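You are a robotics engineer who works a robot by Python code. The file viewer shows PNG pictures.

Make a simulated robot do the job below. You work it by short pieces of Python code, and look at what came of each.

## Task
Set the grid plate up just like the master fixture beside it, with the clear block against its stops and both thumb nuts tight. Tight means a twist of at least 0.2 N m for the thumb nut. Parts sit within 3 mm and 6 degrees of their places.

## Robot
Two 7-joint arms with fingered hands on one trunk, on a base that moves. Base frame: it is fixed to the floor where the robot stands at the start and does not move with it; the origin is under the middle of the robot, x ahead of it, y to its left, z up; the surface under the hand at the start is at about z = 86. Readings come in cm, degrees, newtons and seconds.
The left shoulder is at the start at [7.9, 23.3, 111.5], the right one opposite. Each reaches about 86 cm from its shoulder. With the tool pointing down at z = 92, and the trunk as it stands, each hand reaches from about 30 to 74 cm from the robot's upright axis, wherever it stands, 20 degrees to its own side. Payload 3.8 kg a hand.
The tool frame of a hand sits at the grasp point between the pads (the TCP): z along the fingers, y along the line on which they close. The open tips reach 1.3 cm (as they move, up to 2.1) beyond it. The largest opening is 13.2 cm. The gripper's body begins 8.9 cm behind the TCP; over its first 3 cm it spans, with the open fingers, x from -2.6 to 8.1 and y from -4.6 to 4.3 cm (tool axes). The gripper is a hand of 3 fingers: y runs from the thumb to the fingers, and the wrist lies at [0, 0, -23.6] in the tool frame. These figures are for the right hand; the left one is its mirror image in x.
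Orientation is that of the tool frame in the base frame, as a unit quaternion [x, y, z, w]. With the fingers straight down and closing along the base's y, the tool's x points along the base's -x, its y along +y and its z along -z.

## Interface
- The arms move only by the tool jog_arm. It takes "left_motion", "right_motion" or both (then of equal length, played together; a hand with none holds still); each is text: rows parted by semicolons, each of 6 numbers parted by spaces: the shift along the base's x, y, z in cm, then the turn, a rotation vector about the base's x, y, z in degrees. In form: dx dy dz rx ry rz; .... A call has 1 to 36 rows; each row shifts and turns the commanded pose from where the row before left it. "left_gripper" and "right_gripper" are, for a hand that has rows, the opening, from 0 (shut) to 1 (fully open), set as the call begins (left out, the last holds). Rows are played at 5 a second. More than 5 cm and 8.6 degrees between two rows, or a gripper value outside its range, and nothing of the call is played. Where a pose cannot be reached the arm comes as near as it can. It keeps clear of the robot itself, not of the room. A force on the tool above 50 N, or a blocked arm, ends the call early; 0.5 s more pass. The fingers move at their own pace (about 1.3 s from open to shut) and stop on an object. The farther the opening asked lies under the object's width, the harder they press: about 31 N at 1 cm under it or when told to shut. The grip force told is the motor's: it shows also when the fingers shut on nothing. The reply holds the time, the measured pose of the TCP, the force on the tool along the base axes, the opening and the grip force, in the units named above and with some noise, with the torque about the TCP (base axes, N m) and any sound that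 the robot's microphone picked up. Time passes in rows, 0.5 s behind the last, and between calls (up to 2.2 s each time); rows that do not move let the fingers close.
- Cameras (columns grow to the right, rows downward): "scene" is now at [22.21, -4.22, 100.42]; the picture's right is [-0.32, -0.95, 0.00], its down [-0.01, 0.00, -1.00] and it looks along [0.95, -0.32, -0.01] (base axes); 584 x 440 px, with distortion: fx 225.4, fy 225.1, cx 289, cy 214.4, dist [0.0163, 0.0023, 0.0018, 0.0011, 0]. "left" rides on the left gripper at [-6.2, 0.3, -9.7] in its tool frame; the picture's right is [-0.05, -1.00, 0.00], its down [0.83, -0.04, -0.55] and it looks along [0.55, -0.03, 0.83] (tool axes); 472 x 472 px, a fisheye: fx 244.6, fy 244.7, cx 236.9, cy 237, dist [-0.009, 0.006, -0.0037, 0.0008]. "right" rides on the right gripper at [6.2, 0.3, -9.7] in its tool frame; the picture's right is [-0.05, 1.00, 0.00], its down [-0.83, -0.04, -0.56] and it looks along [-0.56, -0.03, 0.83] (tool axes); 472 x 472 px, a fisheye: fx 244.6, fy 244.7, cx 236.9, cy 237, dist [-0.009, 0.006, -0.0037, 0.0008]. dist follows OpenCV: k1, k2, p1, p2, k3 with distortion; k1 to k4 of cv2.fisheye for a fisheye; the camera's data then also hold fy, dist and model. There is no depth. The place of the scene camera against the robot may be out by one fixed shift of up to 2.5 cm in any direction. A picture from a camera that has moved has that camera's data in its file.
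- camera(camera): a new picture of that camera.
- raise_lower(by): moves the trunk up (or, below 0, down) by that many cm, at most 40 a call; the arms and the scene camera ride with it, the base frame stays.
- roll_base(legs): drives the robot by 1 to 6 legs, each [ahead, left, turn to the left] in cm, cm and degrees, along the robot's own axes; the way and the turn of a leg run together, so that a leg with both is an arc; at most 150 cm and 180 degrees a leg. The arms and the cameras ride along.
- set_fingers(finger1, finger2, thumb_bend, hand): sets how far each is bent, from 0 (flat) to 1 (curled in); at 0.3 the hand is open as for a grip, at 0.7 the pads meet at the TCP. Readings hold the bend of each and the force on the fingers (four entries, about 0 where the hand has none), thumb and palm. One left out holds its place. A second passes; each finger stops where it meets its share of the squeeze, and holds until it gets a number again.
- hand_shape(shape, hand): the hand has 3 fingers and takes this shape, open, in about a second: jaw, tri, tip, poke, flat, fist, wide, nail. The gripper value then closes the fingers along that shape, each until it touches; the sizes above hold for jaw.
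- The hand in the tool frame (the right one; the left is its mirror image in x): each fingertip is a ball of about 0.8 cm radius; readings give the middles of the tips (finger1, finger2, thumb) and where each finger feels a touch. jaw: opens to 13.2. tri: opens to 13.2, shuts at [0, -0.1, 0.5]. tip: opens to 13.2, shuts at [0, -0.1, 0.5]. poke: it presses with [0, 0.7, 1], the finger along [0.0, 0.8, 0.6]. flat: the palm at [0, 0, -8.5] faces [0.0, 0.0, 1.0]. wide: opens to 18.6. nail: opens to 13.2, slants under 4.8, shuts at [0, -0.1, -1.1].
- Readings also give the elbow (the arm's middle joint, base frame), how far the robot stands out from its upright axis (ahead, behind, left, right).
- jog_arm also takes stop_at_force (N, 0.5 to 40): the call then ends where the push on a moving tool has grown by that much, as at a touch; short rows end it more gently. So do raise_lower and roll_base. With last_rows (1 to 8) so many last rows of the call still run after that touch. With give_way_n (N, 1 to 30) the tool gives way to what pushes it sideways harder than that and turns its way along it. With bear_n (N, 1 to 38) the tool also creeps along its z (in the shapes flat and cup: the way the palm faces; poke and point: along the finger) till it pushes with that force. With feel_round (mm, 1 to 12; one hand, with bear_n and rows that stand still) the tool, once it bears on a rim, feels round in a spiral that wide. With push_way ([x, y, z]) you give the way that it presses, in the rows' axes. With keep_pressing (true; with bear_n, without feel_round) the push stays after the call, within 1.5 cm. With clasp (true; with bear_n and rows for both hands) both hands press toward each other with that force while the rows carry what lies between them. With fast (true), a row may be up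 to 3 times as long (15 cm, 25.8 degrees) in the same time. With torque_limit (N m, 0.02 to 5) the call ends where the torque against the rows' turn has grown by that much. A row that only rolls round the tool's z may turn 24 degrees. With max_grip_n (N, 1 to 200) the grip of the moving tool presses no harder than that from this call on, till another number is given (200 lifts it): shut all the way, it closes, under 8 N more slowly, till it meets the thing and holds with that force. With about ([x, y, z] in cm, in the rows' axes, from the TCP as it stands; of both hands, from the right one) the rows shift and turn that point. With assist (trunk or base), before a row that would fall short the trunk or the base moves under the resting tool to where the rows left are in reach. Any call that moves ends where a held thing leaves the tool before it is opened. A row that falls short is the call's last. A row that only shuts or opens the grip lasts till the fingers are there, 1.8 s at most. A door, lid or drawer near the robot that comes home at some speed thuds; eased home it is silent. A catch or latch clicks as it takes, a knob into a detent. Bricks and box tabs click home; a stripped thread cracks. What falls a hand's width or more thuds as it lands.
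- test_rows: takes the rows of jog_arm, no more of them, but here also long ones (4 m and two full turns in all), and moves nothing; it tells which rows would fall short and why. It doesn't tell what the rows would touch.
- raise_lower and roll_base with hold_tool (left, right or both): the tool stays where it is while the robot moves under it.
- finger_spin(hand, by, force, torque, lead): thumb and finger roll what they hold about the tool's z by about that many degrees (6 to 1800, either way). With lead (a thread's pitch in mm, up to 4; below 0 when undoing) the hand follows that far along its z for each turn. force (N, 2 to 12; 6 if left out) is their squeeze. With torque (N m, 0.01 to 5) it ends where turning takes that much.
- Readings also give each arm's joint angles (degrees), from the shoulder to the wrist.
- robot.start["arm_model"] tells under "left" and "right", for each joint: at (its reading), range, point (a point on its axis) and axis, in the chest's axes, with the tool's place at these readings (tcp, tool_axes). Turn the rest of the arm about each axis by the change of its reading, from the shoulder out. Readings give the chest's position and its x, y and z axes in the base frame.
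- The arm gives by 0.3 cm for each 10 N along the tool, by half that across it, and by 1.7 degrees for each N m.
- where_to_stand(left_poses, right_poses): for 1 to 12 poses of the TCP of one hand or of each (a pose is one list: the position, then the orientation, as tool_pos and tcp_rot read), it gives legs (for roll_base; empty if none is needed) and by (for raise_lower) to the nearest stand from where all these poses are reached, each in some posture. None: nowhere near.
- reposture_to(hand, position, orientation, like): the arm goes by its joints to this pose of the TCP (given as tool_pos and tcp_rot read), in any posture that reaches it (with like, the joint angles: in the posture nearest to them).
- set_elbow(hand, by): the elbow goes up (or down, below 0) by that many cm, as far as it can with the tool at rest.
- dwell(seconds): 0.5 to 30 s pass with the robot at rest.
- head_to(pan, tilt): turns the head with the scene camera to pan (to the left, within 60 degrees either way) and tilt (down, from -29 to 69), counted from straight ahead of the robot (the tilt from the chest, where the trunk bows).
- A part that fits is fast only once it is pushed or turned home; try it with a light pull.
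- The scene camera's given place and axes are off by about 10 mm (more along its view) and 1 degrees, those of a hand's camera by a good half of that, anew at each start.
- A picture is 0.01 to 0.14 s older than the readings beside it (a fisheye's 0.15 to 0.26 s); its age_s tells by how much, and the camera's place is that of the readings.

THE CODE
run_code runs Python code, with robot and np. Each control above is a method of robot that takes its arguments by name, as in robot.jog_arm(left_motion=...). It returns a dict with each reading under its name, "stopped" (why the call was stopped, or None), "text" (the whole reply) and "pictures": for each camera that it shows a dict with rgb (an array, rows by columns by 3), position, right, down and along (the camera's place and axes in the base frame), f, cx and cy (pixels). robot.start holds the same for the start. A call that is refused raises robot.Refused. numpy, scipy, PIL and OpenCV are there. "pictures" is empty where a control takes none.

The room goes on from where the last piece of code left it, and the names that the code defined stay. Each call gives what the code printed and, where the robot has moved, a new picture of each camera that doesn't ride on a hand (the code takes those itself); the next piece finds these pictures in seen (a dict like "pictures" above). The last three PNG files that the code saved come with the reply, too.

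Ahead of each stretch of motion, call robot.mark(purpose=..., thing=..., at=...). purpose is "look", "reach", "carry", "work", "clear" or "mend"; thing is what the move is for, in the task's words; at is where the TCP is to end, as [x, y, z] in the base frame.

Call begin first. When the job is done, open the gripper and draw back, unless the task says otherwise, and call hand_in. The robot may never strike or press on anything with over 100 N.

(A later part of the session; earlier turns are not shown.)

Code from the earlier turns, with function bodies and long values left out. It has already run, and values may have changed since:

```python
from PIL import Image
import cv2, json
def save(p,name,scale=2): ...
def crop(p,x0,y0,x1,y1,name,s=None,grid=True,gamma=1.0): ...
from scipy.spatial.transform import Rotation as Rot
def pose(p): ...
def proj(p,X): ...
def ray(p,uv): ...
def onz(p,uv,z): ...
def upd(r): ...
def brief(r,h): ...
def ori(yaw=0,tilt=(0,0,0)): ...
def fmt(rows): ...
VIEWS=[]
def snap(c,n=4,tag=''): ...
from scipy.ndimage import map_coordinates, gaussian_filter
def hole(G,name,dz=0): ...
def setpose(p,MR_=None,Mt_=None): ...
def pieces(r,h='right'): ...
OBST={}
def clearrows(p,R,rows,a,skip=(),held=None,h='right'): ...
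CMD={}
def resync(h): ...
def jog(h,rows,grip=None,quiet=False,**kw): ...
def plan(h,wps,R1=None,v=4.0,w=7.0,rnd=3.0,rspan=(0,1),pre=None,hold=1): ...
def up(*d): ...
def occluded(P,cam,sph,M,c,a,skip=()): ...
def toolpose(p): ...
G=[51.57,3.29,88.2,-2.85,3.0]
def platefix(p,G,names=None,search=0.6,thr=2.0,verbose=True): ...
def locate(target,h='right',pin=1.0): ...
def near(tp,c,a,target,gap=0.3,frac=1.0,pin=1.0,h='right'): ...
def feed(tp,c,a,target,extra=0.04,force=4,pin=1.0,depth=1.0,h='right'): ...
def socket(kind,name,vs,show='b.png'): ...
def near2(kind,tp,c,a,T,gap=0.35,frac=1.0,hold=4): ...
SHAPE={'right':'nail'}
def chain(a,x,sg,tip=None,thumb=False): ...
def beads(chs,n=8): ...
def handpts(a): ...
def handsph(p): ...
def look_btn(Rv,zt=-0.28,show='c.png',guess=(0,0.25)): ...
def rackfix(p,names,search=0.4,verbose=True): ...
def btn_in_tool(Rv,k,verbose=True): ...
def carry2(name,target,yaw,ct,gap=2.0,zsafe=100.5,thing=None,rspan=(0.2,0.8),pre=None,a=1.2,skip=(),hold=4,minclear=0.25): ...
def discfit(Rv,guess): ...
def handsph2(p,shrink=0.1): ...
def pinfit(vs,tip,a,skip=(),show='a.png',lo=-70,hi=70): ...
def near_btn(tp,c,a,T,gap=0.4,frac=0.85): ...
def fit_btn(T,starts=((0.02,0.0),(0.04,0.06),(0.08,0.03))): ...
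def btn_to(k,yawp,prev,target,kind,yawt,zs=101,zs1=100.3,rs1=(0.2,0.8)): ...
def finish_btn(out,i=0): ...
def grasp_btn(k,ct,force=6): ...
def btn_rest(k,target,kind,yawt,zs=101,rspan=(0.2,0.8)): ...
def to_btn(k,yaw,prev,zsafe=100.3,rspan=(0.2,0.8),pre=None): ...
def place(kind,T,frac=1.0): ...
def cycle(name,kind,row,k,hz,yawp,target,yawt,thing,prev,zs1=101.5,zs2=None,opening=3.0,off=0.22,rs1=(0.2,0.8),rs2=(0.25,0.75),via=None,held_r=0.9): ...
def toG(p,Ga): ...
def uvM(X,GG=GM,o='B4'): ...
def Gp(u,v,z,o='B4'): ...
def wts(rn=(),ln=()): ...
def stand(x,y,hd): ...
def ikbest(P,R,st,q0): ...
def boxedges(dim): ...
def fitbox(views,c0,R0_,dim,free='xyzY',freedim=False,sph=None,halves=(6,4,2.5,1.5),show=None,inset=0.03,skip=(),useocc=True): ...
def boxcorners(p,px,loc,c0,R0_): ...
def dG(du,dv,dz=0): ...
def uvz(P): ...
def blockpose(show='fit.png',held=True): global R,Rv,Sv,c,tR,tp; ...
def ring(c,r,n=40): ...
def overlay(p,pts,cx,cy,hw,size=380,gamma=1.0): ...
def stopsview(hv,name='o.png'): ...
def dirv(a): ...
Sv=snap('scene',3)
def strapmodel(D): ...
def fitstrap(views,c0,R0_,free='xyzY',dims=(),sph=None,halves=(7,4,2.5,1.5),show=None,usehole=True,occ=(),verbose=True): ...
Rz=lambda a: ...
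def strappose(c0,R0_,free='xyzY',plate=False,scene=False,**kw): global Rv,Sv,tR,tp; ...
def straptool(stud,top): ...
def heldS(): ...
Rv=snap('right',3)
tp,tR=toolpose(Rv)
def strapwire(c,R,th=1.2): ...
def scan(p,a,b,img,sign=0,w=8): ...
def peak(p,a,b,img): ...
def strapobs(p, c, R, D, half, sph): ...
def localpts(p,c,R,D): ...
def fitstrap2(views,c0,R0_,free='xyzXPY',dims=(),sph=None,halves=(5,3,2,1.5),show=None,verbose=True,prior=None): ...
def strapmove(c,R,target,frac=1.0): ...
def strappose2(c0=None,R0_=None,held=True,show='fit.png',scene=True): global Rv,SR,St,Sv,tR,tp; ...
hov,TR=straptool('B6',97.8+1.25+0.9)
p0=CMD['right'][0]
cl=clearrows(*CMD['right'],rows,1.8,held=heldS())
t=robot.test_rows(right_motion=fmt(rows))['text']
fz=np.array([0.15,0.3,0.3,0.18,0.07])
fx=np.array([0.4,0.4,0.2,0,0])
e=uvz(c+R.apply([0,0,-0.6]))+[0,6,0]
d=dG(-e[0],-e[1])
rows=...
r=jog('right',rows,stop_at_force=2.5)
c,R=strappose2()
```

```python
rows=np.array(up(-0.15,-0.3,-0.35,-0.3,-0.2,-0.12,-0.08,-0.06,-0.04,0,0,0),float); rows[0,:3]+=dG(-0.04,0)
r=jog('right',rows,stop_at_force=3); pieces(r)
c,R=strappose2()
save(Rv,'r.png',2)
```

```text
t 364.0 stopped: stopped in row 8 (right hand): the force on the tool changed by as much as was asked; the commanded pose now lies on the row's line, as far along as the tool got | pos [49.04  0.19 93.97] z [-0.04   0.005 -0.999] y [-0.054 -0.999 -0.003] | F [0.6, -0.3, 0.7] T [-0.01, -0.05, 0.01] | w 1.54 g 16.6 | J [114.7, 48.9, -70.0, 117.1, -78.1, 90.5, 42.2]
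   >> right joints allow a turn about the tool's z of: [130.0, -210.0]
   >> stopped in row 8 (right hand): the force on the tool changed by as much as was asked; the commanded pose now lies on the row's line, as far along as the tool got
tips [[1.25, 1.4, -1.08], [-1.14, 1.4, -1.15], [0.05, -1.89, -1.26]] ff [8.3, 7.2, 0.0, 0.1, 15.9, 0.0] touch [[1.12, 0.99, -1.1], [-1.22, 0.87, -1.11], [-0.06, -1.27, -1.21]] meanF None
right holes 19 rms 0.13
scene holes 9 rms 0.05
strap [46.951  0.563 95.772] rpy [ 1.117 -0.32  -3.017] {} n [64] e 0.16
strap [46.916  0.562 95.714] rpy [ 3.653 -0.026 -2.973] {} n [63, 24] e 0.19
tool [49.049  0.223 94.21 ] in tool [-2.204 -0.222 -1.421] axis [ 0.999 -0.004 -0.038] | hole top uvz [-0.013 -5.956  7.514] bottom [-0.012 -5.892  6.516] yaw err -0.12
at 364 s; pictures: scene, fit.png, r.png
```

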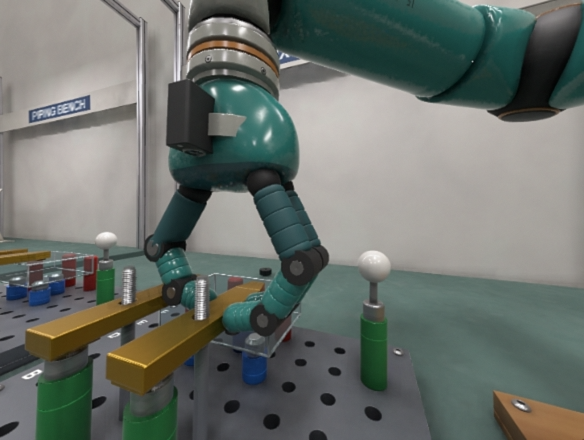

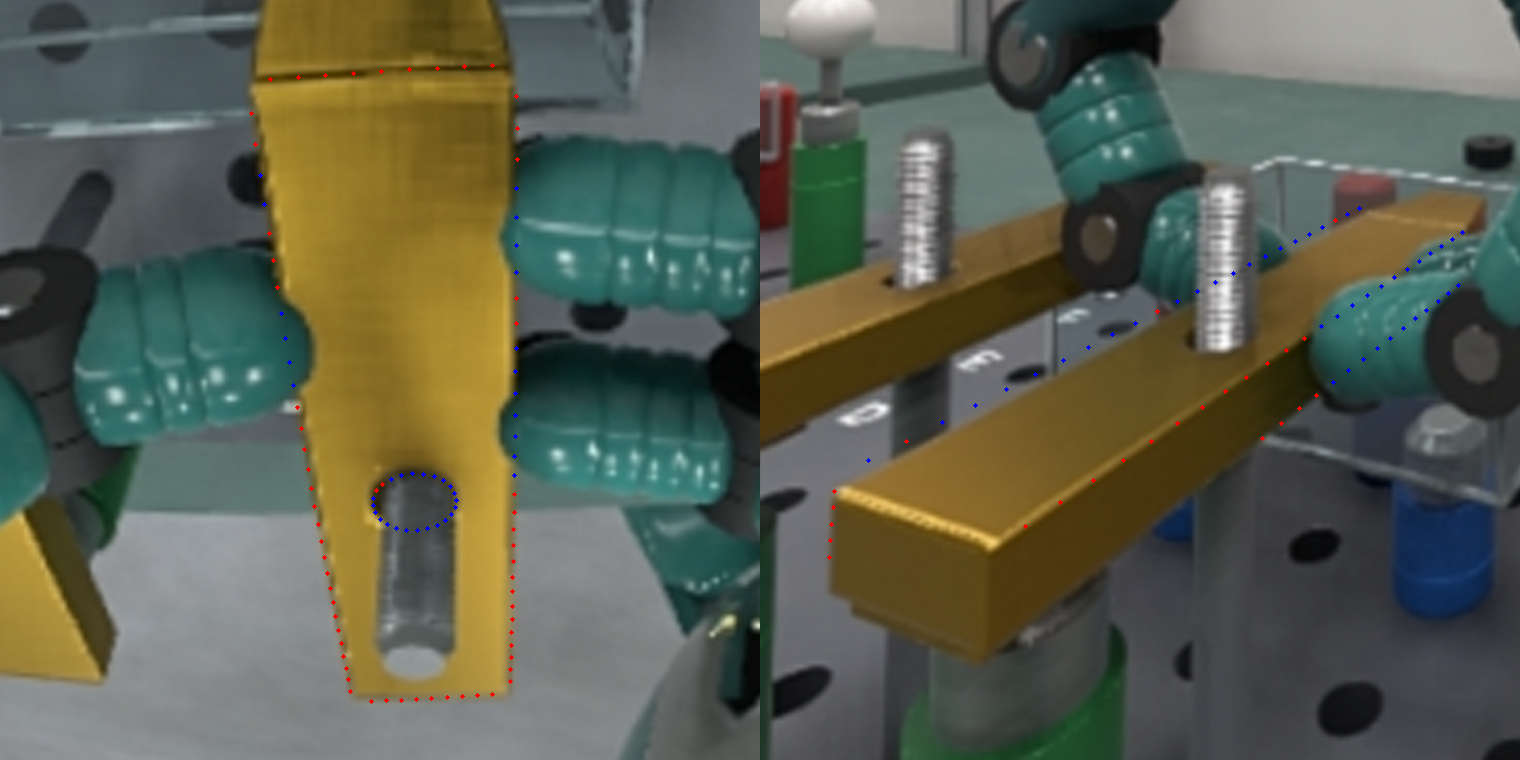

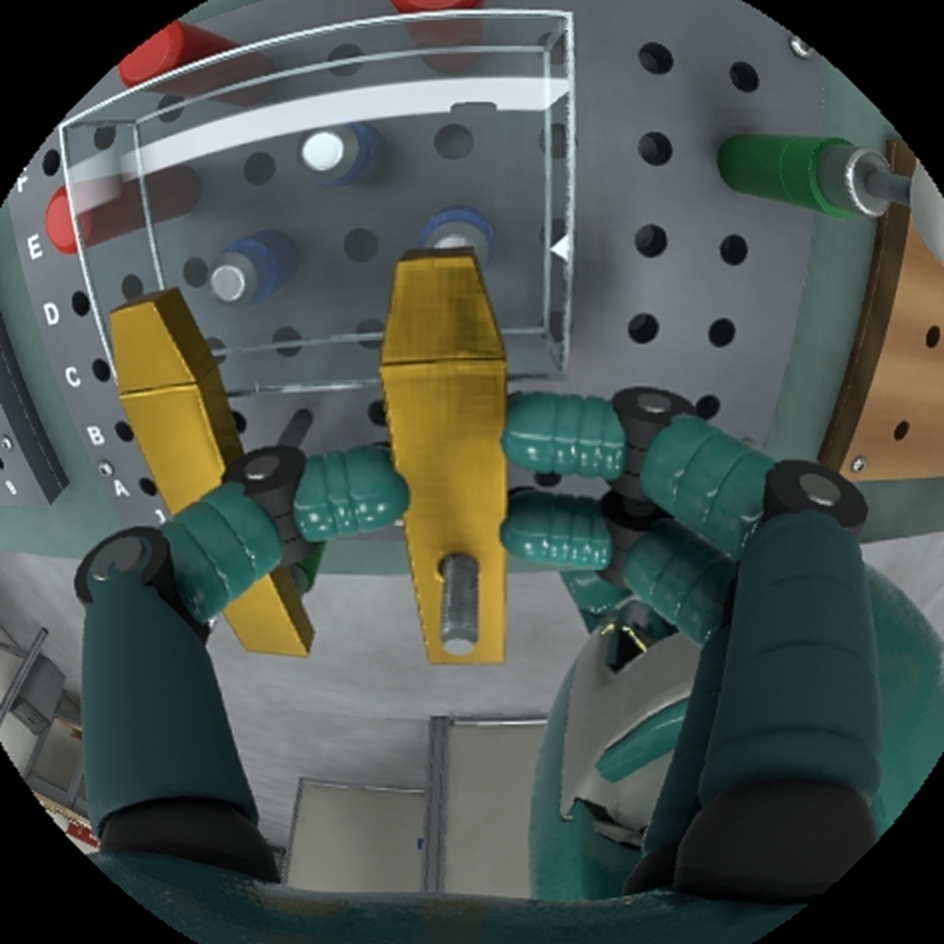

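```python
cS6,RS6=c,R
crop(Sv,140,250,230,330,'c.png',s=12,gamma=0.6)
t,v=ray(Rv,np.array([(130.3,233.3)])); v=tR.inv().apply(v[0]); t=tR.inv().apply(t-tp)
for x in (0.8,0.95,1.1): print(x,t+v*(x-t[0])/v[0])
```

```text
0.8 [ 0.8   -4.063 -1.599]
0.95 [ 0.95  -3.925 -1.836]
1.1 [ 1.1   -3.787 -2.073]
at 364 s; pictures: c.png
```

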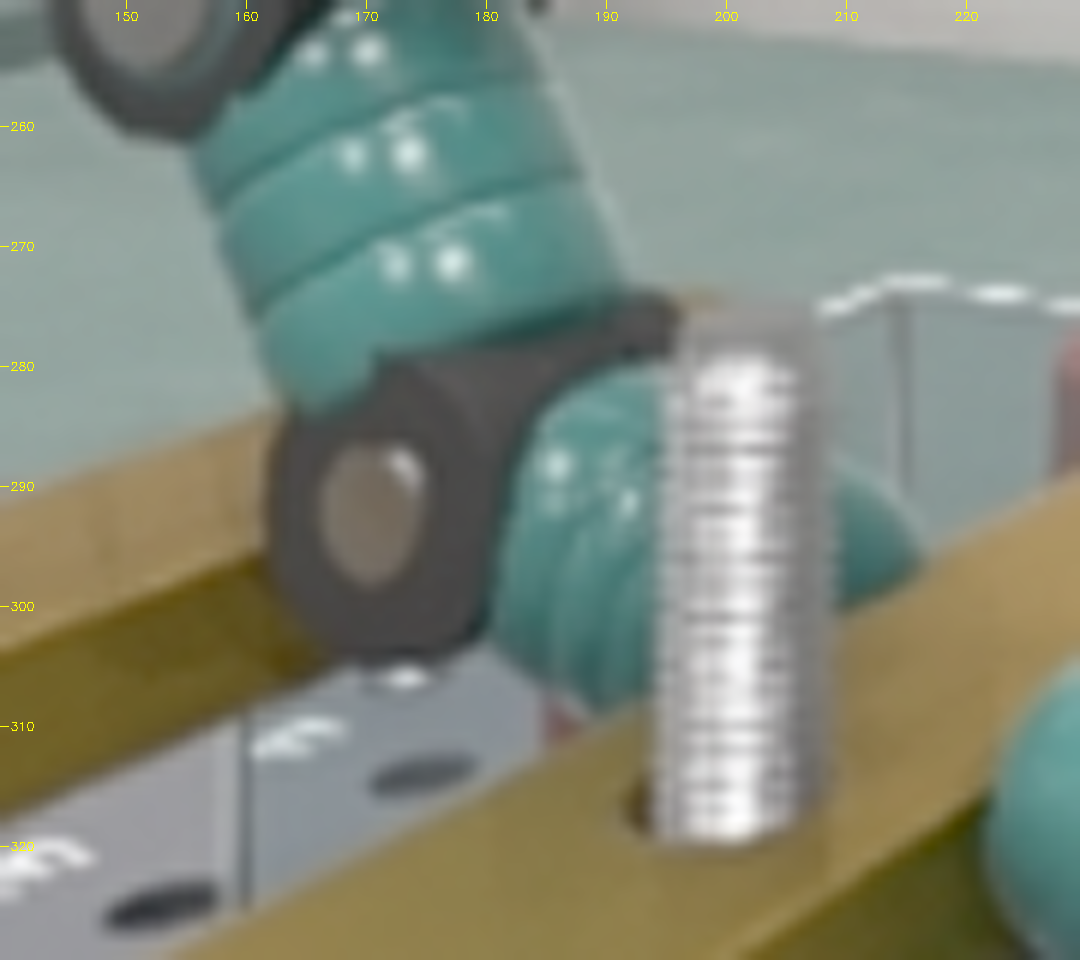

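```python
from scipy.optimize import least_squares
tpa=tp-np.array([0,0,0.07])
def f(x):
    return np.r_[proj(Rv,(tp+tR.apply([x[0],x[1],x[2]]))[None])[0]-(130.3,233.3), proj(Sv,(tpa+tR.apply([-x[0],x[1],x[2]]))[None])[0]-(170.3,292.3)]
s=least_squares(f,[0.95,-3.9,-1.9]); print(s.x,s.fun)
K0=tpa+tR.apply([0,s.x[1],s.x[2]]); print('knuckle uvz',uvz(K0))
Kf=tpa+tR.apply([-s.x[0],s.x[1],s.x[2]]); print('radius',np.linalg.norm(Kf-pose(Sv)[1])*12.3/ (np.linalg.norm(proj(Sv,(Kf+[0,0,1])[None])-proj(Sv,Kf[None]))*np.linalg.norm(Kf-pose(Sv)[1])))
```

```text
[ 0.944 -3.946 -1.812] [-0.211 -0.186  0.413 -0.029]
knuckle uvz [ 2.228 -2.247  7.759]
radius 0.8279861131099822
at 364 s; pictures: none, as the robot has not moved
```

```python
resync('right'); p0=CMD['right'][0]
robot.mark(purpose='clear',thing='strap clamp on B6',at=[float(x) for x in np.round(p0+[0,0,3],1)])
r=jog('right',up(0.15))
r=jog('right',[list(dG(0,-0.04,0.12))+[0,0,0]]+up(0.2,0.35,0.5),grip=2.42/13.2); pieces(r)
c,R=strappose2(cS6,RS6,held=False)
save(Rv,'r.png',2)
```

```text
t 364.5 stopped: None | pos [48.99  0.17 94.27] z [-0.04   0.005 -0.999] y [-0.054 -0.999 -0.003] | F [-0.3, -0.5, -2.0] T [-0.04, 0.02, -0.01] | w 1.54 g 17.1 | J [114.8, 48.9, -69.9, 117.0, -77.9, 90.6, 42.2]
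   >> right joints allow a turn about the tool's z of: [130.0, -210.0]
t 365.8 stopped: None | pos [48.95  0.14 95.53] z [-0.04   0.005 -0.999] y [-0.054 -0.999 -0.003] | F [0.0, 0.0, 0.2] T [-0.01, -0.02, -0.01] | w 2.37 g 0.1 | J [115.8, 49.1, -68.9, 116.6, -76.4, 91.5, 42.1]
   >> right joints allow a turn about the tool's z of: [130.0, -210.0]
tips [[1.11, 2.04, -1.1], [-1.2, 1.98, -1.06], [-0.01, -2.16, -1.23]] ff [0.0, 0.0, 0.0, 0.0, 0.1, 0.0] touch None meanF None
right holes 19 rms 0.11
scene holes 8 rms 0.03
strap [46.938  0.574 95.786] rpy [-0.166 -1.264 -2.866] {} n [77] e 0.26
strap [46.886  0.573 95.701] rpy [ 3.113 -0.44  -2.763] {} n [74, 29] e 0.27
tool [48.935  0.231 95.457] in tool [-2.073 -0.228 -0.159] axis [ 0.999 -0.007 -0.048] | hole top uvz [-0.043 -5.947  7.501] bottom [-0.036 -5.893  6.502] yaw err 0.09
at 366 s; pictures: scene, fit.png, r.png
```

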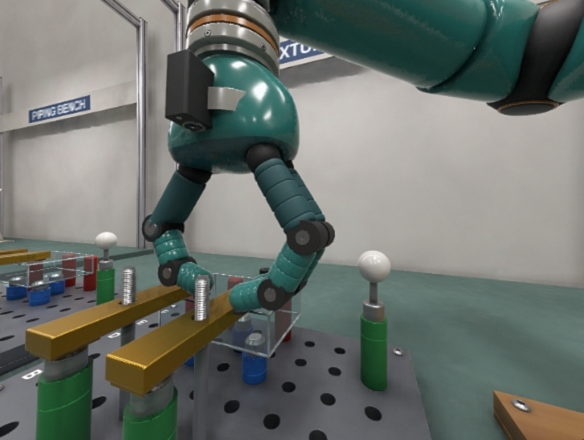

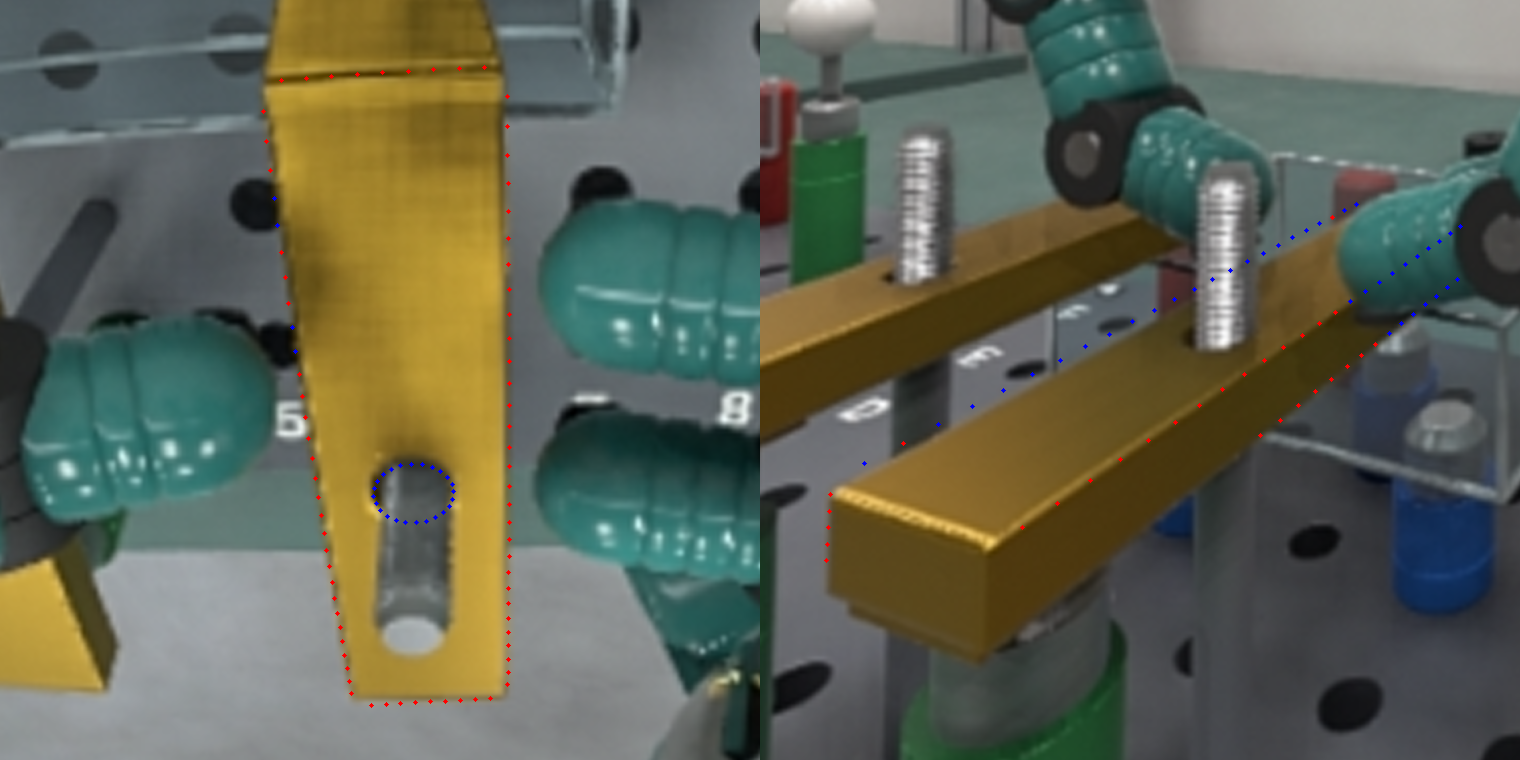

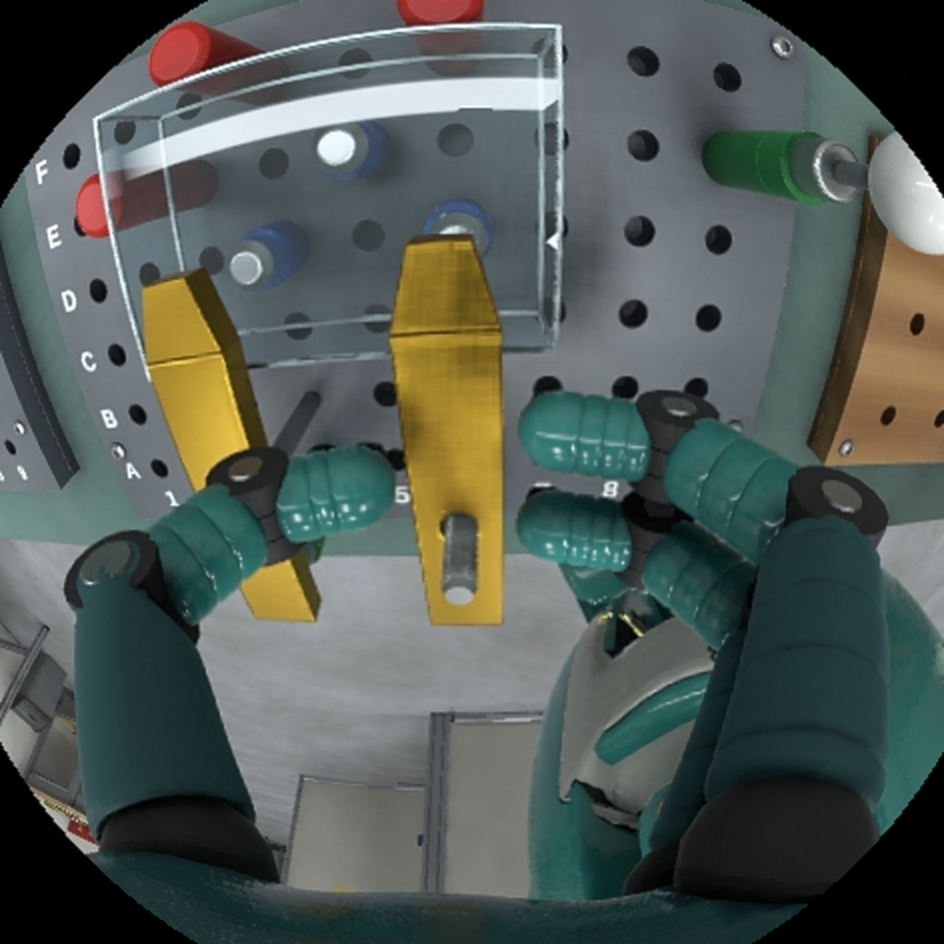

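```python
cS6,RS6=c,R
p0,R0c=CMD['right']
over=hole(G,'B6',10.9); rv=(ori(177)*R0c.inv()).as_rotvec(degrees=True)
rows=[[0,0,4,0,0,0],list(over-p0-[0,0,4])+list(rv)]+[[0,0,0,0,0,20]]*10
print(robot.test_rows(right_motion=fmt(rows))['text'])
rows=[[0,0,4,0,0,0],list(over-p0-[0,0,4])+list(rv),[0,0,-2,0,0,0]]+[[0,0,0,0,0,20]]*10
print(robot.test_rows(right_motion=fmt(rows))['text'])
rows=[[0,0,4,0,0,0],list(over-p0-[0,0,4])+list(rv),[0,0,-2,0,0,0]]+[[0,0,0,0,0,-20]]*8
print(robot.test_rows(right_motion=fmt(rows))['text'])
Vn=[v for v in VIEWS if v['cam']=='right' and abs(v['position'][2]-98.4)<0.3 and v['position'][0]>88]
print(len(Vn),[onz(v,np.array([(170.5,389.5)]),87.5) for v in Vn])
print(onz(VIEWS[131],np.array([(70.7,236.6)]),87.5))
```

```text
every row is in reach
right fingertips at the last pose, as now bent (base frame): [[45.2, 2.1, 100.4], [47.5, 2.8, 100.4], [47.6, -1.6, 100.5]]
every row is in reach
right fingertips at the last pose, as now bent (base frame): [[45.2, 2.1, 98.4], [47.5, 2.8, 98.4], [47.6, -1.6, 98.5]]
every row is in reach
right fingertips at the last pose, as now bent (base frame): [[45.2, 2.1, 98.4], [47.5, 2.8, 98.4], [47.6, -1.6, 98.5]]
1 [array([[68.204, 10.358, 87.5  ]])]
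[[68.049 11.032 87.5  ]]
at 366 s; pictures: scene
```

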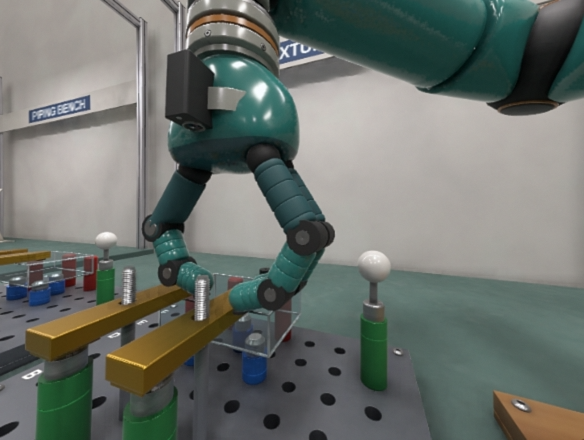

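```python
for n,v in (('B4',0),('B6',-6)):
    for k,u in enumerate(np.arange(-3,6.1,1.5)): OBST['strap%s_%d'%(n,k)]=(Gp(u,v,0),1.25,95.68)
N1=np.array([68.05,11.0,87.55]); hov=np.r_[N1[:2],91.3]
robot.mark(purpose='reach',thing='thumb nut for B6',at=[68.05,11.0,87.7])
rows=plan('right',[p0+[0.8,0.1,3.2],np.array([64.5,9,98]),hov+[0,0,3],hov],ori(190),v=3.8,w=4,rnd=3.0,rspan=(0.15,0.85),pre=up(0.6,0.9),hold=0)
cl=clearrows(*CMD['right'],rows[2:],2.2); print(len(rows),cl,clearrows(p0+[0,0,1.5],R0c,rows[2:],2.2)); print(np.round(rows,1))
r=jog('right',rows)
r=upd(robot.hand_shape(shape='tip',hand='right')); SHAPE['right']='tip'; brief(r,'right'); pieces(r)
Rv=snap('right',3); Sv=snap('scene',3); setpose(Rv); save(Rv,'r.png',2)
```

```text
12 (0.45, 'strapB6_4', 0) (1.45, 'studB6', 0)
[[ 0.   0.   0.6  0.   0.   0. ]
 [ 0.   0.   0.9  0.   0.   0. ]
 [ 0.4  0.   0.8 -0.  -0.   0. ]
 [ 2.   1.   0.8 -0.  -0.   0. ]
 [ 2.9  1.7 -0.1 -0.  -0.4  2. ]
 [ 2.9  1.8 -0.1 -0.  -0.4  2.4]
 [ 2.9  1.8 -0.1 -0.  -0.4  2.4]
 [ 2.9  1.7 -0.2 -0.  -0.4  2.4]
 [ 2.7  1.6 -1.4 -0.  -0.4  2.4]
 [ 1.9  1.1 -2.6 -0.  -0.3  1.5]
 [ 0.3  0.1 -2.  -0.  -0.   0. ]
 [ 0.   0.  -0.7 -0.  -0.   0. ]]
t 368.7 stopped: None | pos [67.88 10.88 91.66] z [ 0.004 -0.004 -1.   ] y [ 0.173 -0.985  0.004] | F [0.0, -0.7, -0.5] T [-0.01, -0.03, -0.01] | w 2.37 g 0.0 | J [113.2, 36.6, -72.9, 65.6, -87.4, 93.5, -11.4]
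   >> right joints allow a turn about the tool's z of: [180.0, -160.0]
t 369.6 stopped: None | pos [67.88 10.86 91.67] z [ 0.004 -0.004 -1.   ] y [ 0.173 -0.985  0.004] | F [-0.4, -0.1, -0.7] T [0.0, 0.0, 0.01] | w 13.2 g 0.0 | J [113.2, 36.6, -72.9, 65.7, -87.4, 93.5, -11.3]
tips [[1.21, 7.28, 0.61], [-1.2, 7.26, 0.56], [0.05, -7.32, 0.45]] ff [0.0, 0.0, 0.1, 0.0, 0.0, 0.0] touch None meanF None
at 370 s; pictures: scene, r.png
```

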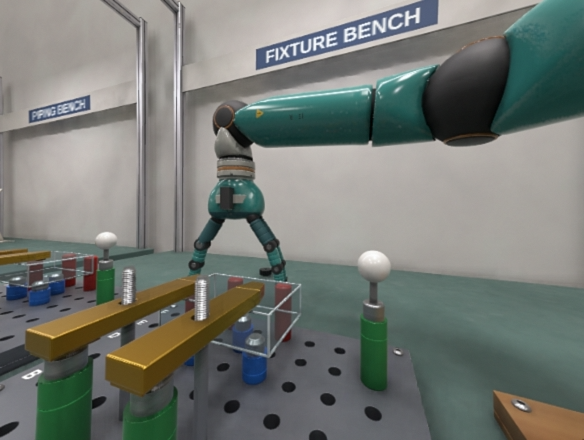

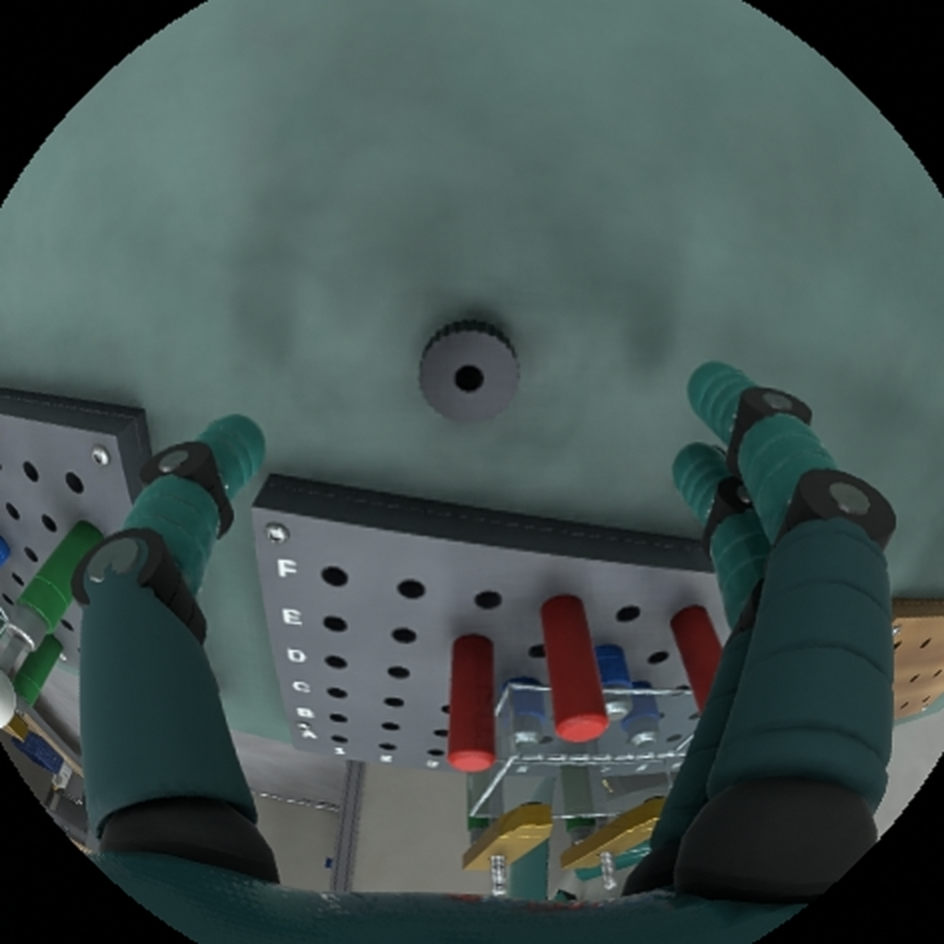

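```python
ND=dict(R=1.5,rh=0.42,t=1.2)
def nutobs(p,c,R,D,half,sph,usehole=True):
    F=p['fl']; cam=pose(p)[1]; cl=R.inv().apply(cam-c); L=[]; az=np.arctan2(cl[1],cl[0]); dist=np.hypot(cl[0],cl[1])
    for a in np.linspace(0,2*np.pi,60,endpoint=False):
        e=np.array([np.cos(a),np.sin(a),0]); tt=np.array([-e[1],e[0],0]); near=(cl[:2]-D['R']*e[:2])@e[:2]>0
        if cl[2]>0: L.append((e*D['R'],tt,e,('top',near)))
        elif near: L.append((e*D['R'],tt,np.array([0,0,1.]),('top',near)))
        if near and (abs(np.cos(a-az))>0.3): L.append((e*D['R']-[0,0,D['t']],tt,np.array([0,0,-1.]),('bot',near)))
    if p['cam']!='scene' and usehole:
        for a in np.linspace(0,2*np.pi,24,endpoint=False):
            e=np.array([np.cos(a),np.sin(a),0]); L.append((e*D['rh'],np.array([-e[1],e[0],0]),e,('hole',0)))
    if dist>D['R']+1:
        for sg in (-1,1):
            a=az+sg*np.arccos(D['R']/dist); e=np.array([np.cos(a),np.sin(a),0])
            for z in np.linspace(-0.2,-1.0,6 if p['cam']=='scene' else 2): L.append((e*D['R']+[0,0,z],np.array([0,0,1.]),e,('side',0)))
    P=R.apply([l[0] for l in L])+c; T=R.apply([l[1] for l in L]); N=R.apply([l[2] for l in L])
    uv=proj(p,P); t=proj(p,P+0.01*T)-uv; t/=np.linalg.norm(t,axis=1)[:,None]; nn=np.c_[-t[:,1],t[:,0]]; nn*=np.sign(((proj(p,P+0.01*N)-uv)*nn).sum(1))[:,None]
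    ok=~occluded(P,cam,sph,dict(seg=[]),c,np.array([0,0,1.]),list(OBST)); E=np.zeros_like(uv); H,W=F.shape[:2]; Fs=np.sqrt(np.maximum(F,0)+4)*16
    for i,l in enumerate(L):
        s=np.arange(-half-1.2,half+1.21,0.1); Q=uv[i]+nn[i]*s[:,None]; v=np.stack([map_coordinates(F[...,k],[Q[:,1],Q[:,0]],order=3,mode='nearest',prefilter=False) for k in range(3)],1)
        dv=v[22:-2]-v[2:-22]; ss=s[12:-12]; kind,near=l[3]
        if kind=='hole': g=dv.mean(1)
        elif kind=='top' and near and cl[2]>0: g=-dv.mean(1)
        else: g=np.linalg.norm(dv,axis=1)/1.5
        k=(np.maximum(g,0)*np.exp(-0.5*(ss/half)**2)).argmax()
        while 0<k<len(g)-1 and max(g[k-1],g[k+1])>g[k]: k+=1 if g[k+1]>g[k-1] else -1
        E[i]=uv[i]+nn[i]*ss[k]; ok[i]&=(g[k]>7)&(0<k<len(g)-1)&(3<uv[i,0]<W-4)&(3<uv[i,1]<H-4)
    return L,ok,E,nn
def fitnut(views,c0,R0_=Rot.identity(),free='xyz',dims=(),halves=(5,3,2,1.5),show=None,verbose=True,usehole=True,sph=None):
    idx=[i for i,k in enumerate('xyzXP') if k in free]
    def st(x):
        v=np.zeros(6); v[idx]=x[:len(idx)]; D=dict(ND)
        for j,k in enumerate(dims): D[k]+=x[len(idx)+j]
        return c0+v[:3],Rot.from_rotvec(v[3:],degrees=True)*R0_,D
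    x=np.zeros(len(idx)+len(dims))
    for half in halves:
        c,R,D0=st(x); obs=[]
        for p in views:
            L,ok,E,nn=nutobs(p,c,R,D0,half if p['cam']!='scene' else max(1.5,half*0.8),sph,usehole); obs.append((p,ok,E,nn,np.array([l[0] for l in L]),np.array([l[3][0] for l in L])))
        def pts(x,o):
            c,R,D=st(x); P=o[4].copy(); hl=o[5]=='hole'; P[hl,:2]*=D['rh']/D0['rh']; P[~hl,:2]*=D['R']/D0['R']; P[:,2]*=D['t']/D0['t']; return R.apply(P)+c
        f=lambda x: np.r_[np.concatenate([((proj(o[0],pts(x,o))-o[2])*o[3]).sum(1)[o[1]]/0.35 for o in obs]),x/4]
        s=least_squares(f,x,loss='cauchy',f_scale=1.5 if half<3 else 5); x=s.x
    c,R,D=st(x)
    if show:
        ims=[]
        for o in obs:
            p=o[0]; uv=proj(p,pts(x,o)); m=(uv.min(0)+uv.max(0))/2; hw=int((uv.max(0)-uv.min(0)).max()/2*1.9+4); x0,y0=int(m[0]-hw),int(m[1]-hw); S=760; sc=S/(2*hw)
            A=np.array([[sc,0,(-x0+0.5)*sc-0.5],[0,sc,(-y0+0.5)*sc-0.5]]); im=cv2.warpAffine(p['rgb'],A,(S,S),flags=cv2.INTER_CUBIC); im=(255*(im/255.)**0.7).astype(np.uint8)
            for q,k in zip(uv,o[1]): cv2.circle(im,tuple(int(round(z)) for z in A@[*q,1]),2,(255,0,0) if k else (0,0,255),-1)
            ims.append(im)
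        Image.fromarray(np.concatenate(ims,1)).save(show)
    if verbose: print('nut',c,'tilt',np.degrees(R.as_matrix()[:2,2]),{k:round(float(D[k]),3) for k in dims},'n',[int(o[1].sum()) for o in obs],'e %.2f'%(np.median(np.abs(s.fun))*0.35))
    return c,R,D
c0=onz(Rv,np.array([(234.3,188.7)]),87.55)[0]; print(c0)
tp,tR=toolpose(Rv); print(tp)
c,R,D=fitnut([Rv],c0,free='xy',dims=('R','rh','t'))
platefix(Rv,G); tp,tR=toolpose(Rv); print(tp)
c,R,D=fitnut([Rv,VIEWS[131]],c0,free='xyz',dims=('R','rh','t'),show='fit.png')
```

```text
[68.006 10.832 87.55 ]
[67.88 10.86 91.67]
nut [67.991 10.844 87.55 ] tilt [0. 0.] {'R': 1.495, 'rh': 0.42, 't': 1.17} n [96] e 0.11
right holes 19 rms 0.10
[67.836 10.874 91.629]
nut [67.995 10.869 87.628] tilt [0. 0.] {'R': 1.479, 'rh': 0.413, 't': 1.182} n [96, 108] e 0.11
at 370 s; pictures: fit.png
```

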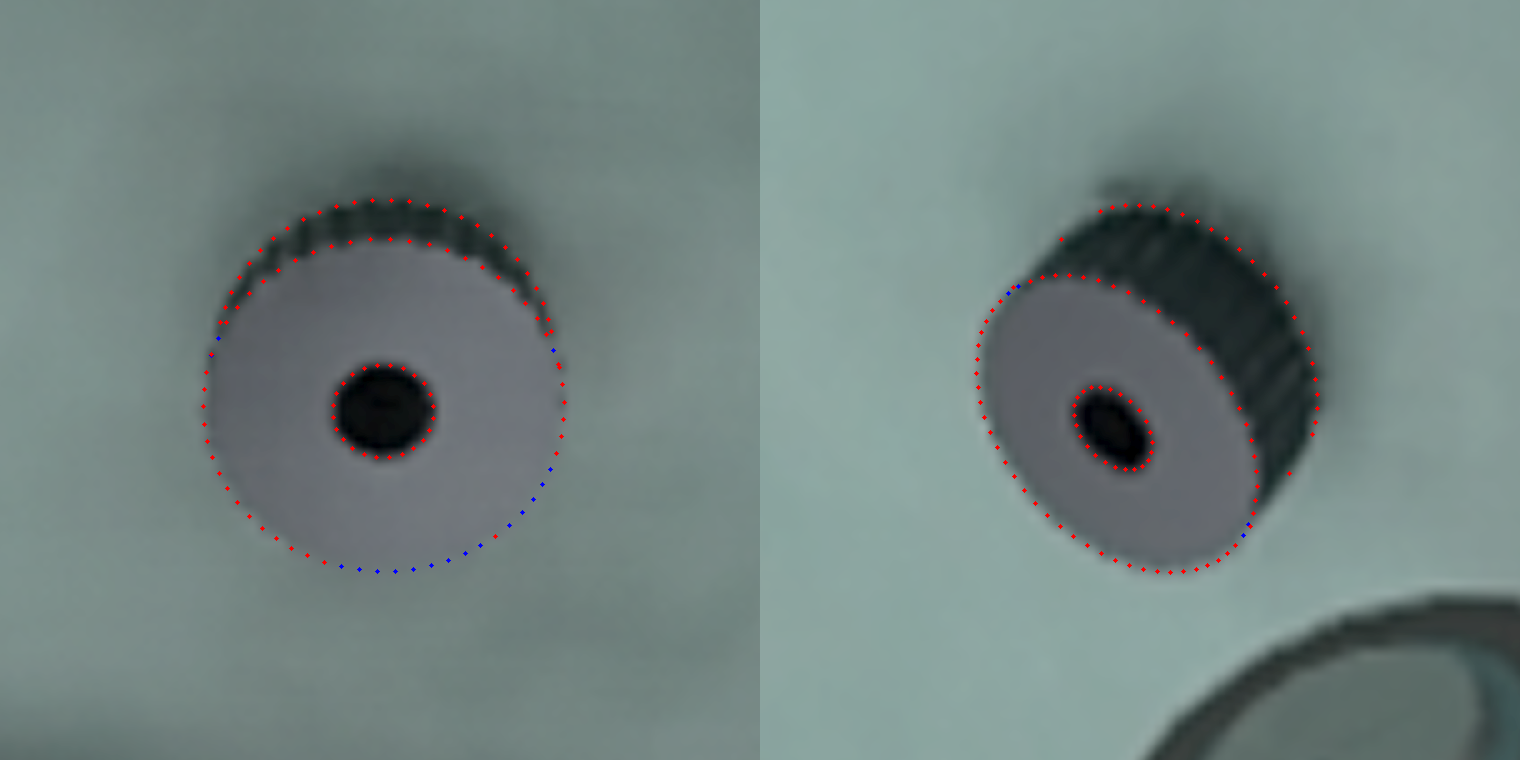

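```python
ND.update(R=1.485,rh=0.415,t=1.18)
c,R,D=fitnut([Rv],c); h=tR.inv().apply(c-tp); print(h)
resync('right')
d=np.r_[c[:2]-tp[:2],c[2]+0.12+0.5-tp[2]]; rv=(ori(190)*CMD['right'][1].inv()).as_rotvec(degrees=True); print(d,rv)
fz=np.array([0.05,0.12,0.17,0.2,0.2,0.17,0.09]); fx=np.array([0.3,0.4,0.3,0,0,0,0])
rows=np.r_[np.c_[fx*d[0],fx*d[1],fz*d[2],np.outer(fx,rv)],np.zeros((3,6))]
r=jog('right',rows,grip=4.0/13.2,stop_at_force=5); pieces(r)
def nutpose(c0=None,R0_=Rot.identity(),plate=True,scene=False,free='xyz',show='fit.png',held=False,**kw):
    global Rv,Sv,tp,tR,Nt,NR
    Rv=snap('right',3); setpose(Rv); V=[Rv]
    if plate: platefix(Rv,G)
    tp,tR=toolpose(Rv)
    if c0 is None: c0,R0_=tp+tR.apply(Nt),tR*NR
    if scene: Sv=snap('scene',3); platefix(Sv,G); V.append(Sv)
    c,R,D=fitnut(V,c0,R0_,free=free,sph=handsph(Rv),show=show,**kw)
    if held: Nt=tR.inv().apply(c-tp); NR=tR.inv()*R
    print('tool',tp,'nut top in tool',tR.inv().apply(c-tp),'axis in tool',np.degrees((tR.inv()*R).as_matrix()[:2,2]),'uvz',uvz(c)); return c,R
c,R=nutpose(c,plate=False)
```

```text
nut [67.982 10.863 87.589] tilt [0. 0.] {} n [96] e 0.12
[0.124 0.019 4.04 ]
[ 0.146 -0.011 -3.42 ] [0.208 0.248 0.016]
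t 372.1 stopped: None | pos [68.16 11.03 88.12] z [ 0.004 -0.004 -1.   ] y [ 0.173 -0.985  0.004] | F [0.0, -0.1, -0.2] T [0.0, 0.01, 0.06] | w 3.98 g 0.0 | J [110.4, 35.6, -74.0, 65.0, -89.2, 90.4, -11.9]
   >> right joints allow a turn about the tool's z of: [180.0, -160.0]
tips [[1.09, 2.8, 0.52], [-1.23, 2.83, 0.44], [0.0, -2.81, 0.41]] ff [0.0, 0.0, 0.1, 0.0, 0.0, 0.0] touch None meanF [-0.23, 0.3, 0.15]
nut [67.962 10.864 87.581] tilt [0. 0.] {} n [101] e 0.25
tool [68.16 11.03 88.12] nut top in tool [-0.225  0.126  0.538] axis in tool [0.208 0.248] uvz [20.496  5.38  -0.619]
at 372 s; pictures: scene, fit.png
```

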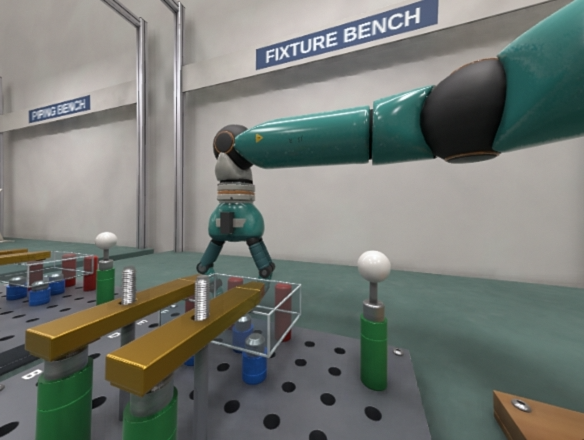

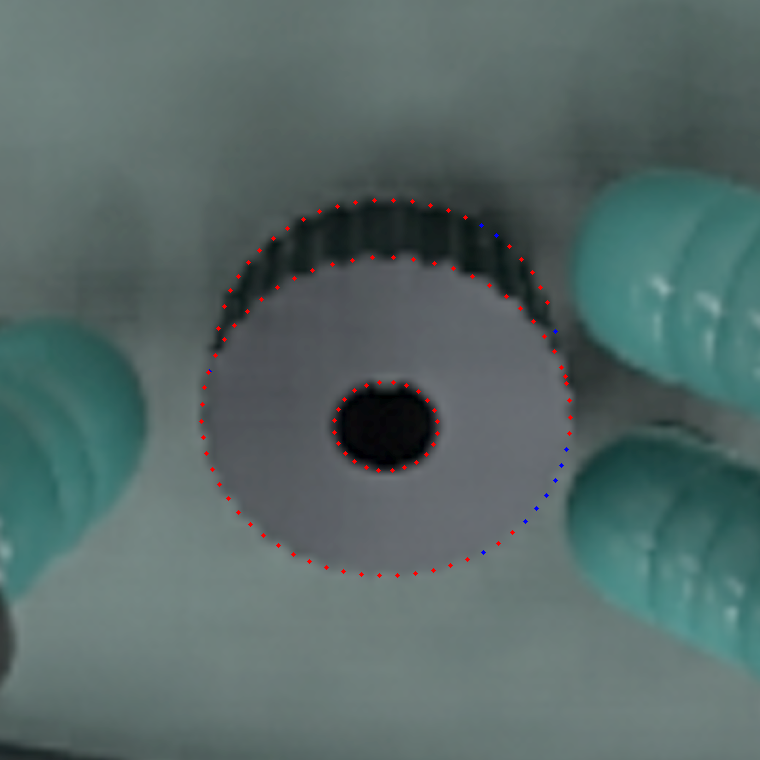

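```python
h=tR.inv().apply(c-tp); d=tR.apply([h[0],h[1]-0.1,0])+np.array([0,0,-(h[2]-0.15)]); print(d)
rows=[list(d*f)+[0,0,0] for f in (0.4,0.35,0.25)]+up(0,0)
r=jog('right',rows,stop_at_force=3); pieces(r)
if not r['stopped'] and r['right_mean force'][2]<0.9:
    r=jog('right',np.zeros((6,6)),grip=0,max_grip_n=10); pieces(r)
c,R=nutpose(c,plate=False,free='xyzXP',held=True)
```

```text
[-0.217 -0.065 -0.389]
t 373.3 stopped: None | pos [68.01 10.87 87.86] z [ 0.004 -0.004 -1.   ] y [ 0.173 -0.985  0.004] | F [-0.1, 0.4, 0.3] T [-0.02, 0.01, 0.01] | w 3.97 g 0.1 | J [110.1, 35.7, -74.1, 65.6, -89.3, 90.1, -11.4]
   >> right joints allow a turn about the tool's z of: [180.0, -160.0]
tips [[1.09, 2.8, 0.52], [-1.23, 2.83, 0.44], [-0.05, -2.89, 0.38]] ff [0.0, 0.1, 0.0, 0.1, 0.0, 0.0] touch None meanF [0.13, 0.27, -0.48]
t 375.3 stopped: None | pos [68.01 10.88 87.84] z [ 0.004 -0.004 -1.   ] y [ 0.173 -0.985  0.004] | F [0.3, -0.1, -0.3] T [0.0, 0.01, -0.06] | w 2.24 g 7.0 | J [110.0, 35.7, -74.1, 65.6, -89.4, 90.1, -11.4]
   >> right joints allow a turn about the tool's z of: [180.0, -160.0]
tips [[1.18, 1.8, 0.53], [-1.19, 1.96, 0.45], [0.03, -1.8, 0.37]] ff [3.4, 3.3, 0.0, 0.1, 6.4, 0.1] touch [[0.83, 1.31, 0.52], [-0.86, 1.45, 0.47], [-0.08, -1.19, 0.37]] meanF [0.01, 0.05, 0.14]
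nut [67.986 10.676 87.62 ] tilt [ 0.009 -0.589] {} n [77] e 0.11
tool [68.01 10.88 87.84] nut top in tool [-0.06   0.196  0.221] axis in tool [0.115 0.83 ] uvz [20.528  5.193 -0.58 ]
at 375 s; pictures: scene, fit.png
```

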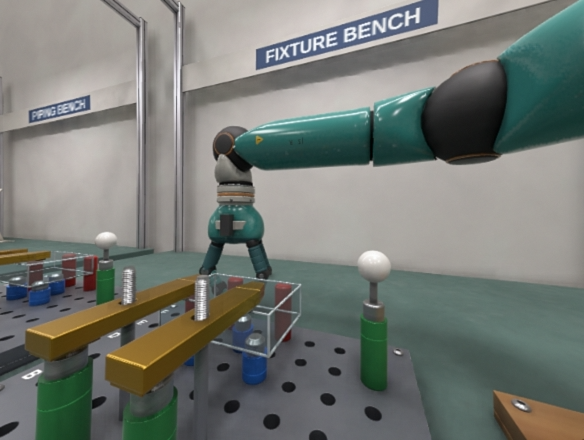

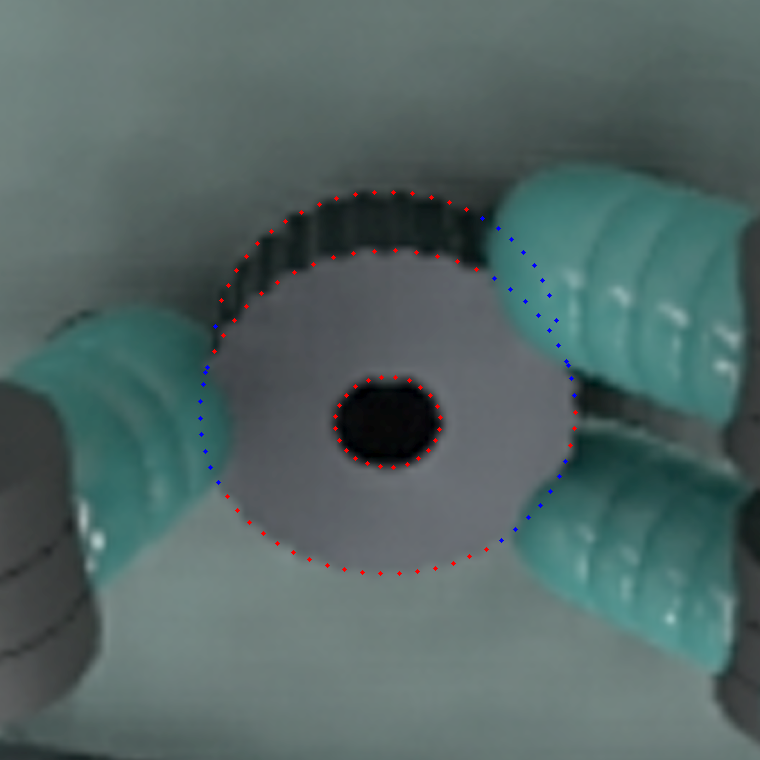

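```python
NR=tR.inv()*Rot.identity()
TR=ori(355); hov=hole(G,'B6',9.6+1.6+0.9)-TR.apply(Nt); print(hov)
resync('right'); p0=CMD['right'][0]
robot.mark(purpose='carry',thing='thumb nut onto stud B6',at=[float(x) for x in np.round(hov-[0,0,1.0],1)])
heldN=[(Nt+np.array([np.cos(a)*1.5,np.sin(a)*1.5,1.2]),0.05) for a in np.linspace(0,6.28,10)]+[(Nt+[0,0,1.6],0.1)]
rows=plan('right',[p0+[-0.3,-0.2,9],np.array([58,5.5,101.5]),hov+[2,1,1.0],hov],TR,v=3.0,w=8.2,rnd=4.0,rspan=(0.03,0.97),pre=up(0.3,0.7),hold=6)
cl=clearrows(*CMD['right'],rows,2.0,held=heldN); print(len(rows),cl,rows[:,5].sum()); print(np.round(rows,1))
t=robot.test_rows(right_motion=fmt(rows))['text']; print(t)
```

```text
[ 46.849   0.328 100.521]
32 (0.8, 'studB6/part', 25) 165.0152262187724
[[ 0.   0.   0.3  0.   0.   0. ]
 [ 0.   0.   0.7  0.   0.   0. ]
 [-0.  -0.   0.4 -0.   0.   0. ]
 [-0.  -0.   1.1 -0.   0.   2.8]
 [-0.1 -0.   1.4 -0.   0.   8.1]
 [-0.1 -0.   1.4 -0.   0.   8.1]
 [-0.2 -0.1  1.4 -0.   0.   8.1]
 [-0.5 -0.3  1.3 -0.   0.   8.1]
 [-0.8 -0.4  1.1 -0.   0.   8.1]
 [-1.  -0.5  0.9 -0.   0.   8.1]
 [-1.1 -0.6  0.6 -0.   0.   8.1]
 [-1.2 -0.6  0.6 -0.   0.   8.1]
 [-1.2 -0.6  0.6 -0.   0.   8.1]
 [-1.2 -0.6  0.6 -0.   0.   8.1]
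 [-1.2 -0.6  0.5 -0.   0.   8.1]
 [-1.2 -0.6  0.4 -0.   0.   8.1]
 [-1.3 -0.6  0.3 -0.   0.   8.1]
 [-1.3 -0.6  0.2 -0.   0.   8.1]
 [-1.3 -0.6  0.1 -0.   0.   8.1]
 [-1.3 -0.6  0.  -0.   0.   8.1]
 [-1.3 -0.6 -0.  -0.   0.   8.1]
 [-1.3 -0.6 -0.  -0.   0.   8.1]
 [-1.3 -0.6 -0.1 -0.   0.   8.1]
 [-1.3 -0.6 -0.3 -0.   0.   8.1]
 [-0.7 -0.4 -0.4 -0.   0.   1.2]
 [-0.2 -0.1 -0.1 -0.   0.   0. ]
 [ 0.   0.   0.   0.   0.   0. ]
 [ 0.   0.   0.   0.   0.   0. ]
 [ 0.   0.   0.   0.   0.   0. ]
 [ 0.   0.   0.   0.   0.   0. ]
 [ 0.   0.   0.   0.   0.   0. ]
 [ 0.   0.   0.   0.   0.   0. ]]
every row is in reach
right fingertips at the last pose, as now bent (base frame): [[45.8, 2.2, 99.8], [48.2, 2.2, 99.8], [46.7, -1.5, 99.9]]
at 375 s; pictures: scene
```

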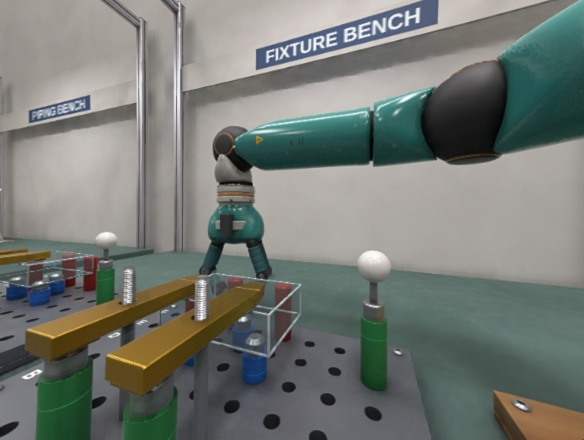

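```python
r=jog('right',rows); pieces(r)
c,R=nutpose(None,free='xyzXP',held=True,scene=True); save(Rv,'r.png',2); save(Sv,'s.png',2)
```

```text
t 381.8 stopped: None | pos [ 46.99   0.37 100.23] z [ 0.004 -0.002 -1.   ] y [ 0.088  0.996 -0.002] | F [-0.1, 0.5, -0.2] T [0.01, 0.0, 0.04] | w 2.08 g 10.1 | J [120.0, 45.4, -63.8, 115.3, -72.6, 98.1, -131.2]
   >> right joints allow a turn about the tool's z of: [330.0, -40.0]
tips [[1.18, 1.8, 0.53], [-1.19, 1.96, 0.45], [0.03, -1.8, 0.37]] ff [4.7, 4.2, 0.0, 0.0, 8.1, 0.0] touch [[0.69, 1.31, 0.49], [-0.84, 1.47, 0.49], [-0.06, -1.15, 0.35]] meanF [-0.38, -0.09, -0.49]
right holes 19 rms 0.13
scene holes 9 rms 0.05
nut [ 46.972   0.674 100.056] tilt [0.818 0.764] {} n [71, 40] e 0.17
tool [ 46.891   0.498 100.278] nut top in tool [-0.064  0.184  0.223] axis in tool [-0.937  0.662] uvz [ 0.037 -5.841 11.856]
at 382 s; pictures: scene, fit.png, r.png, s.png
```

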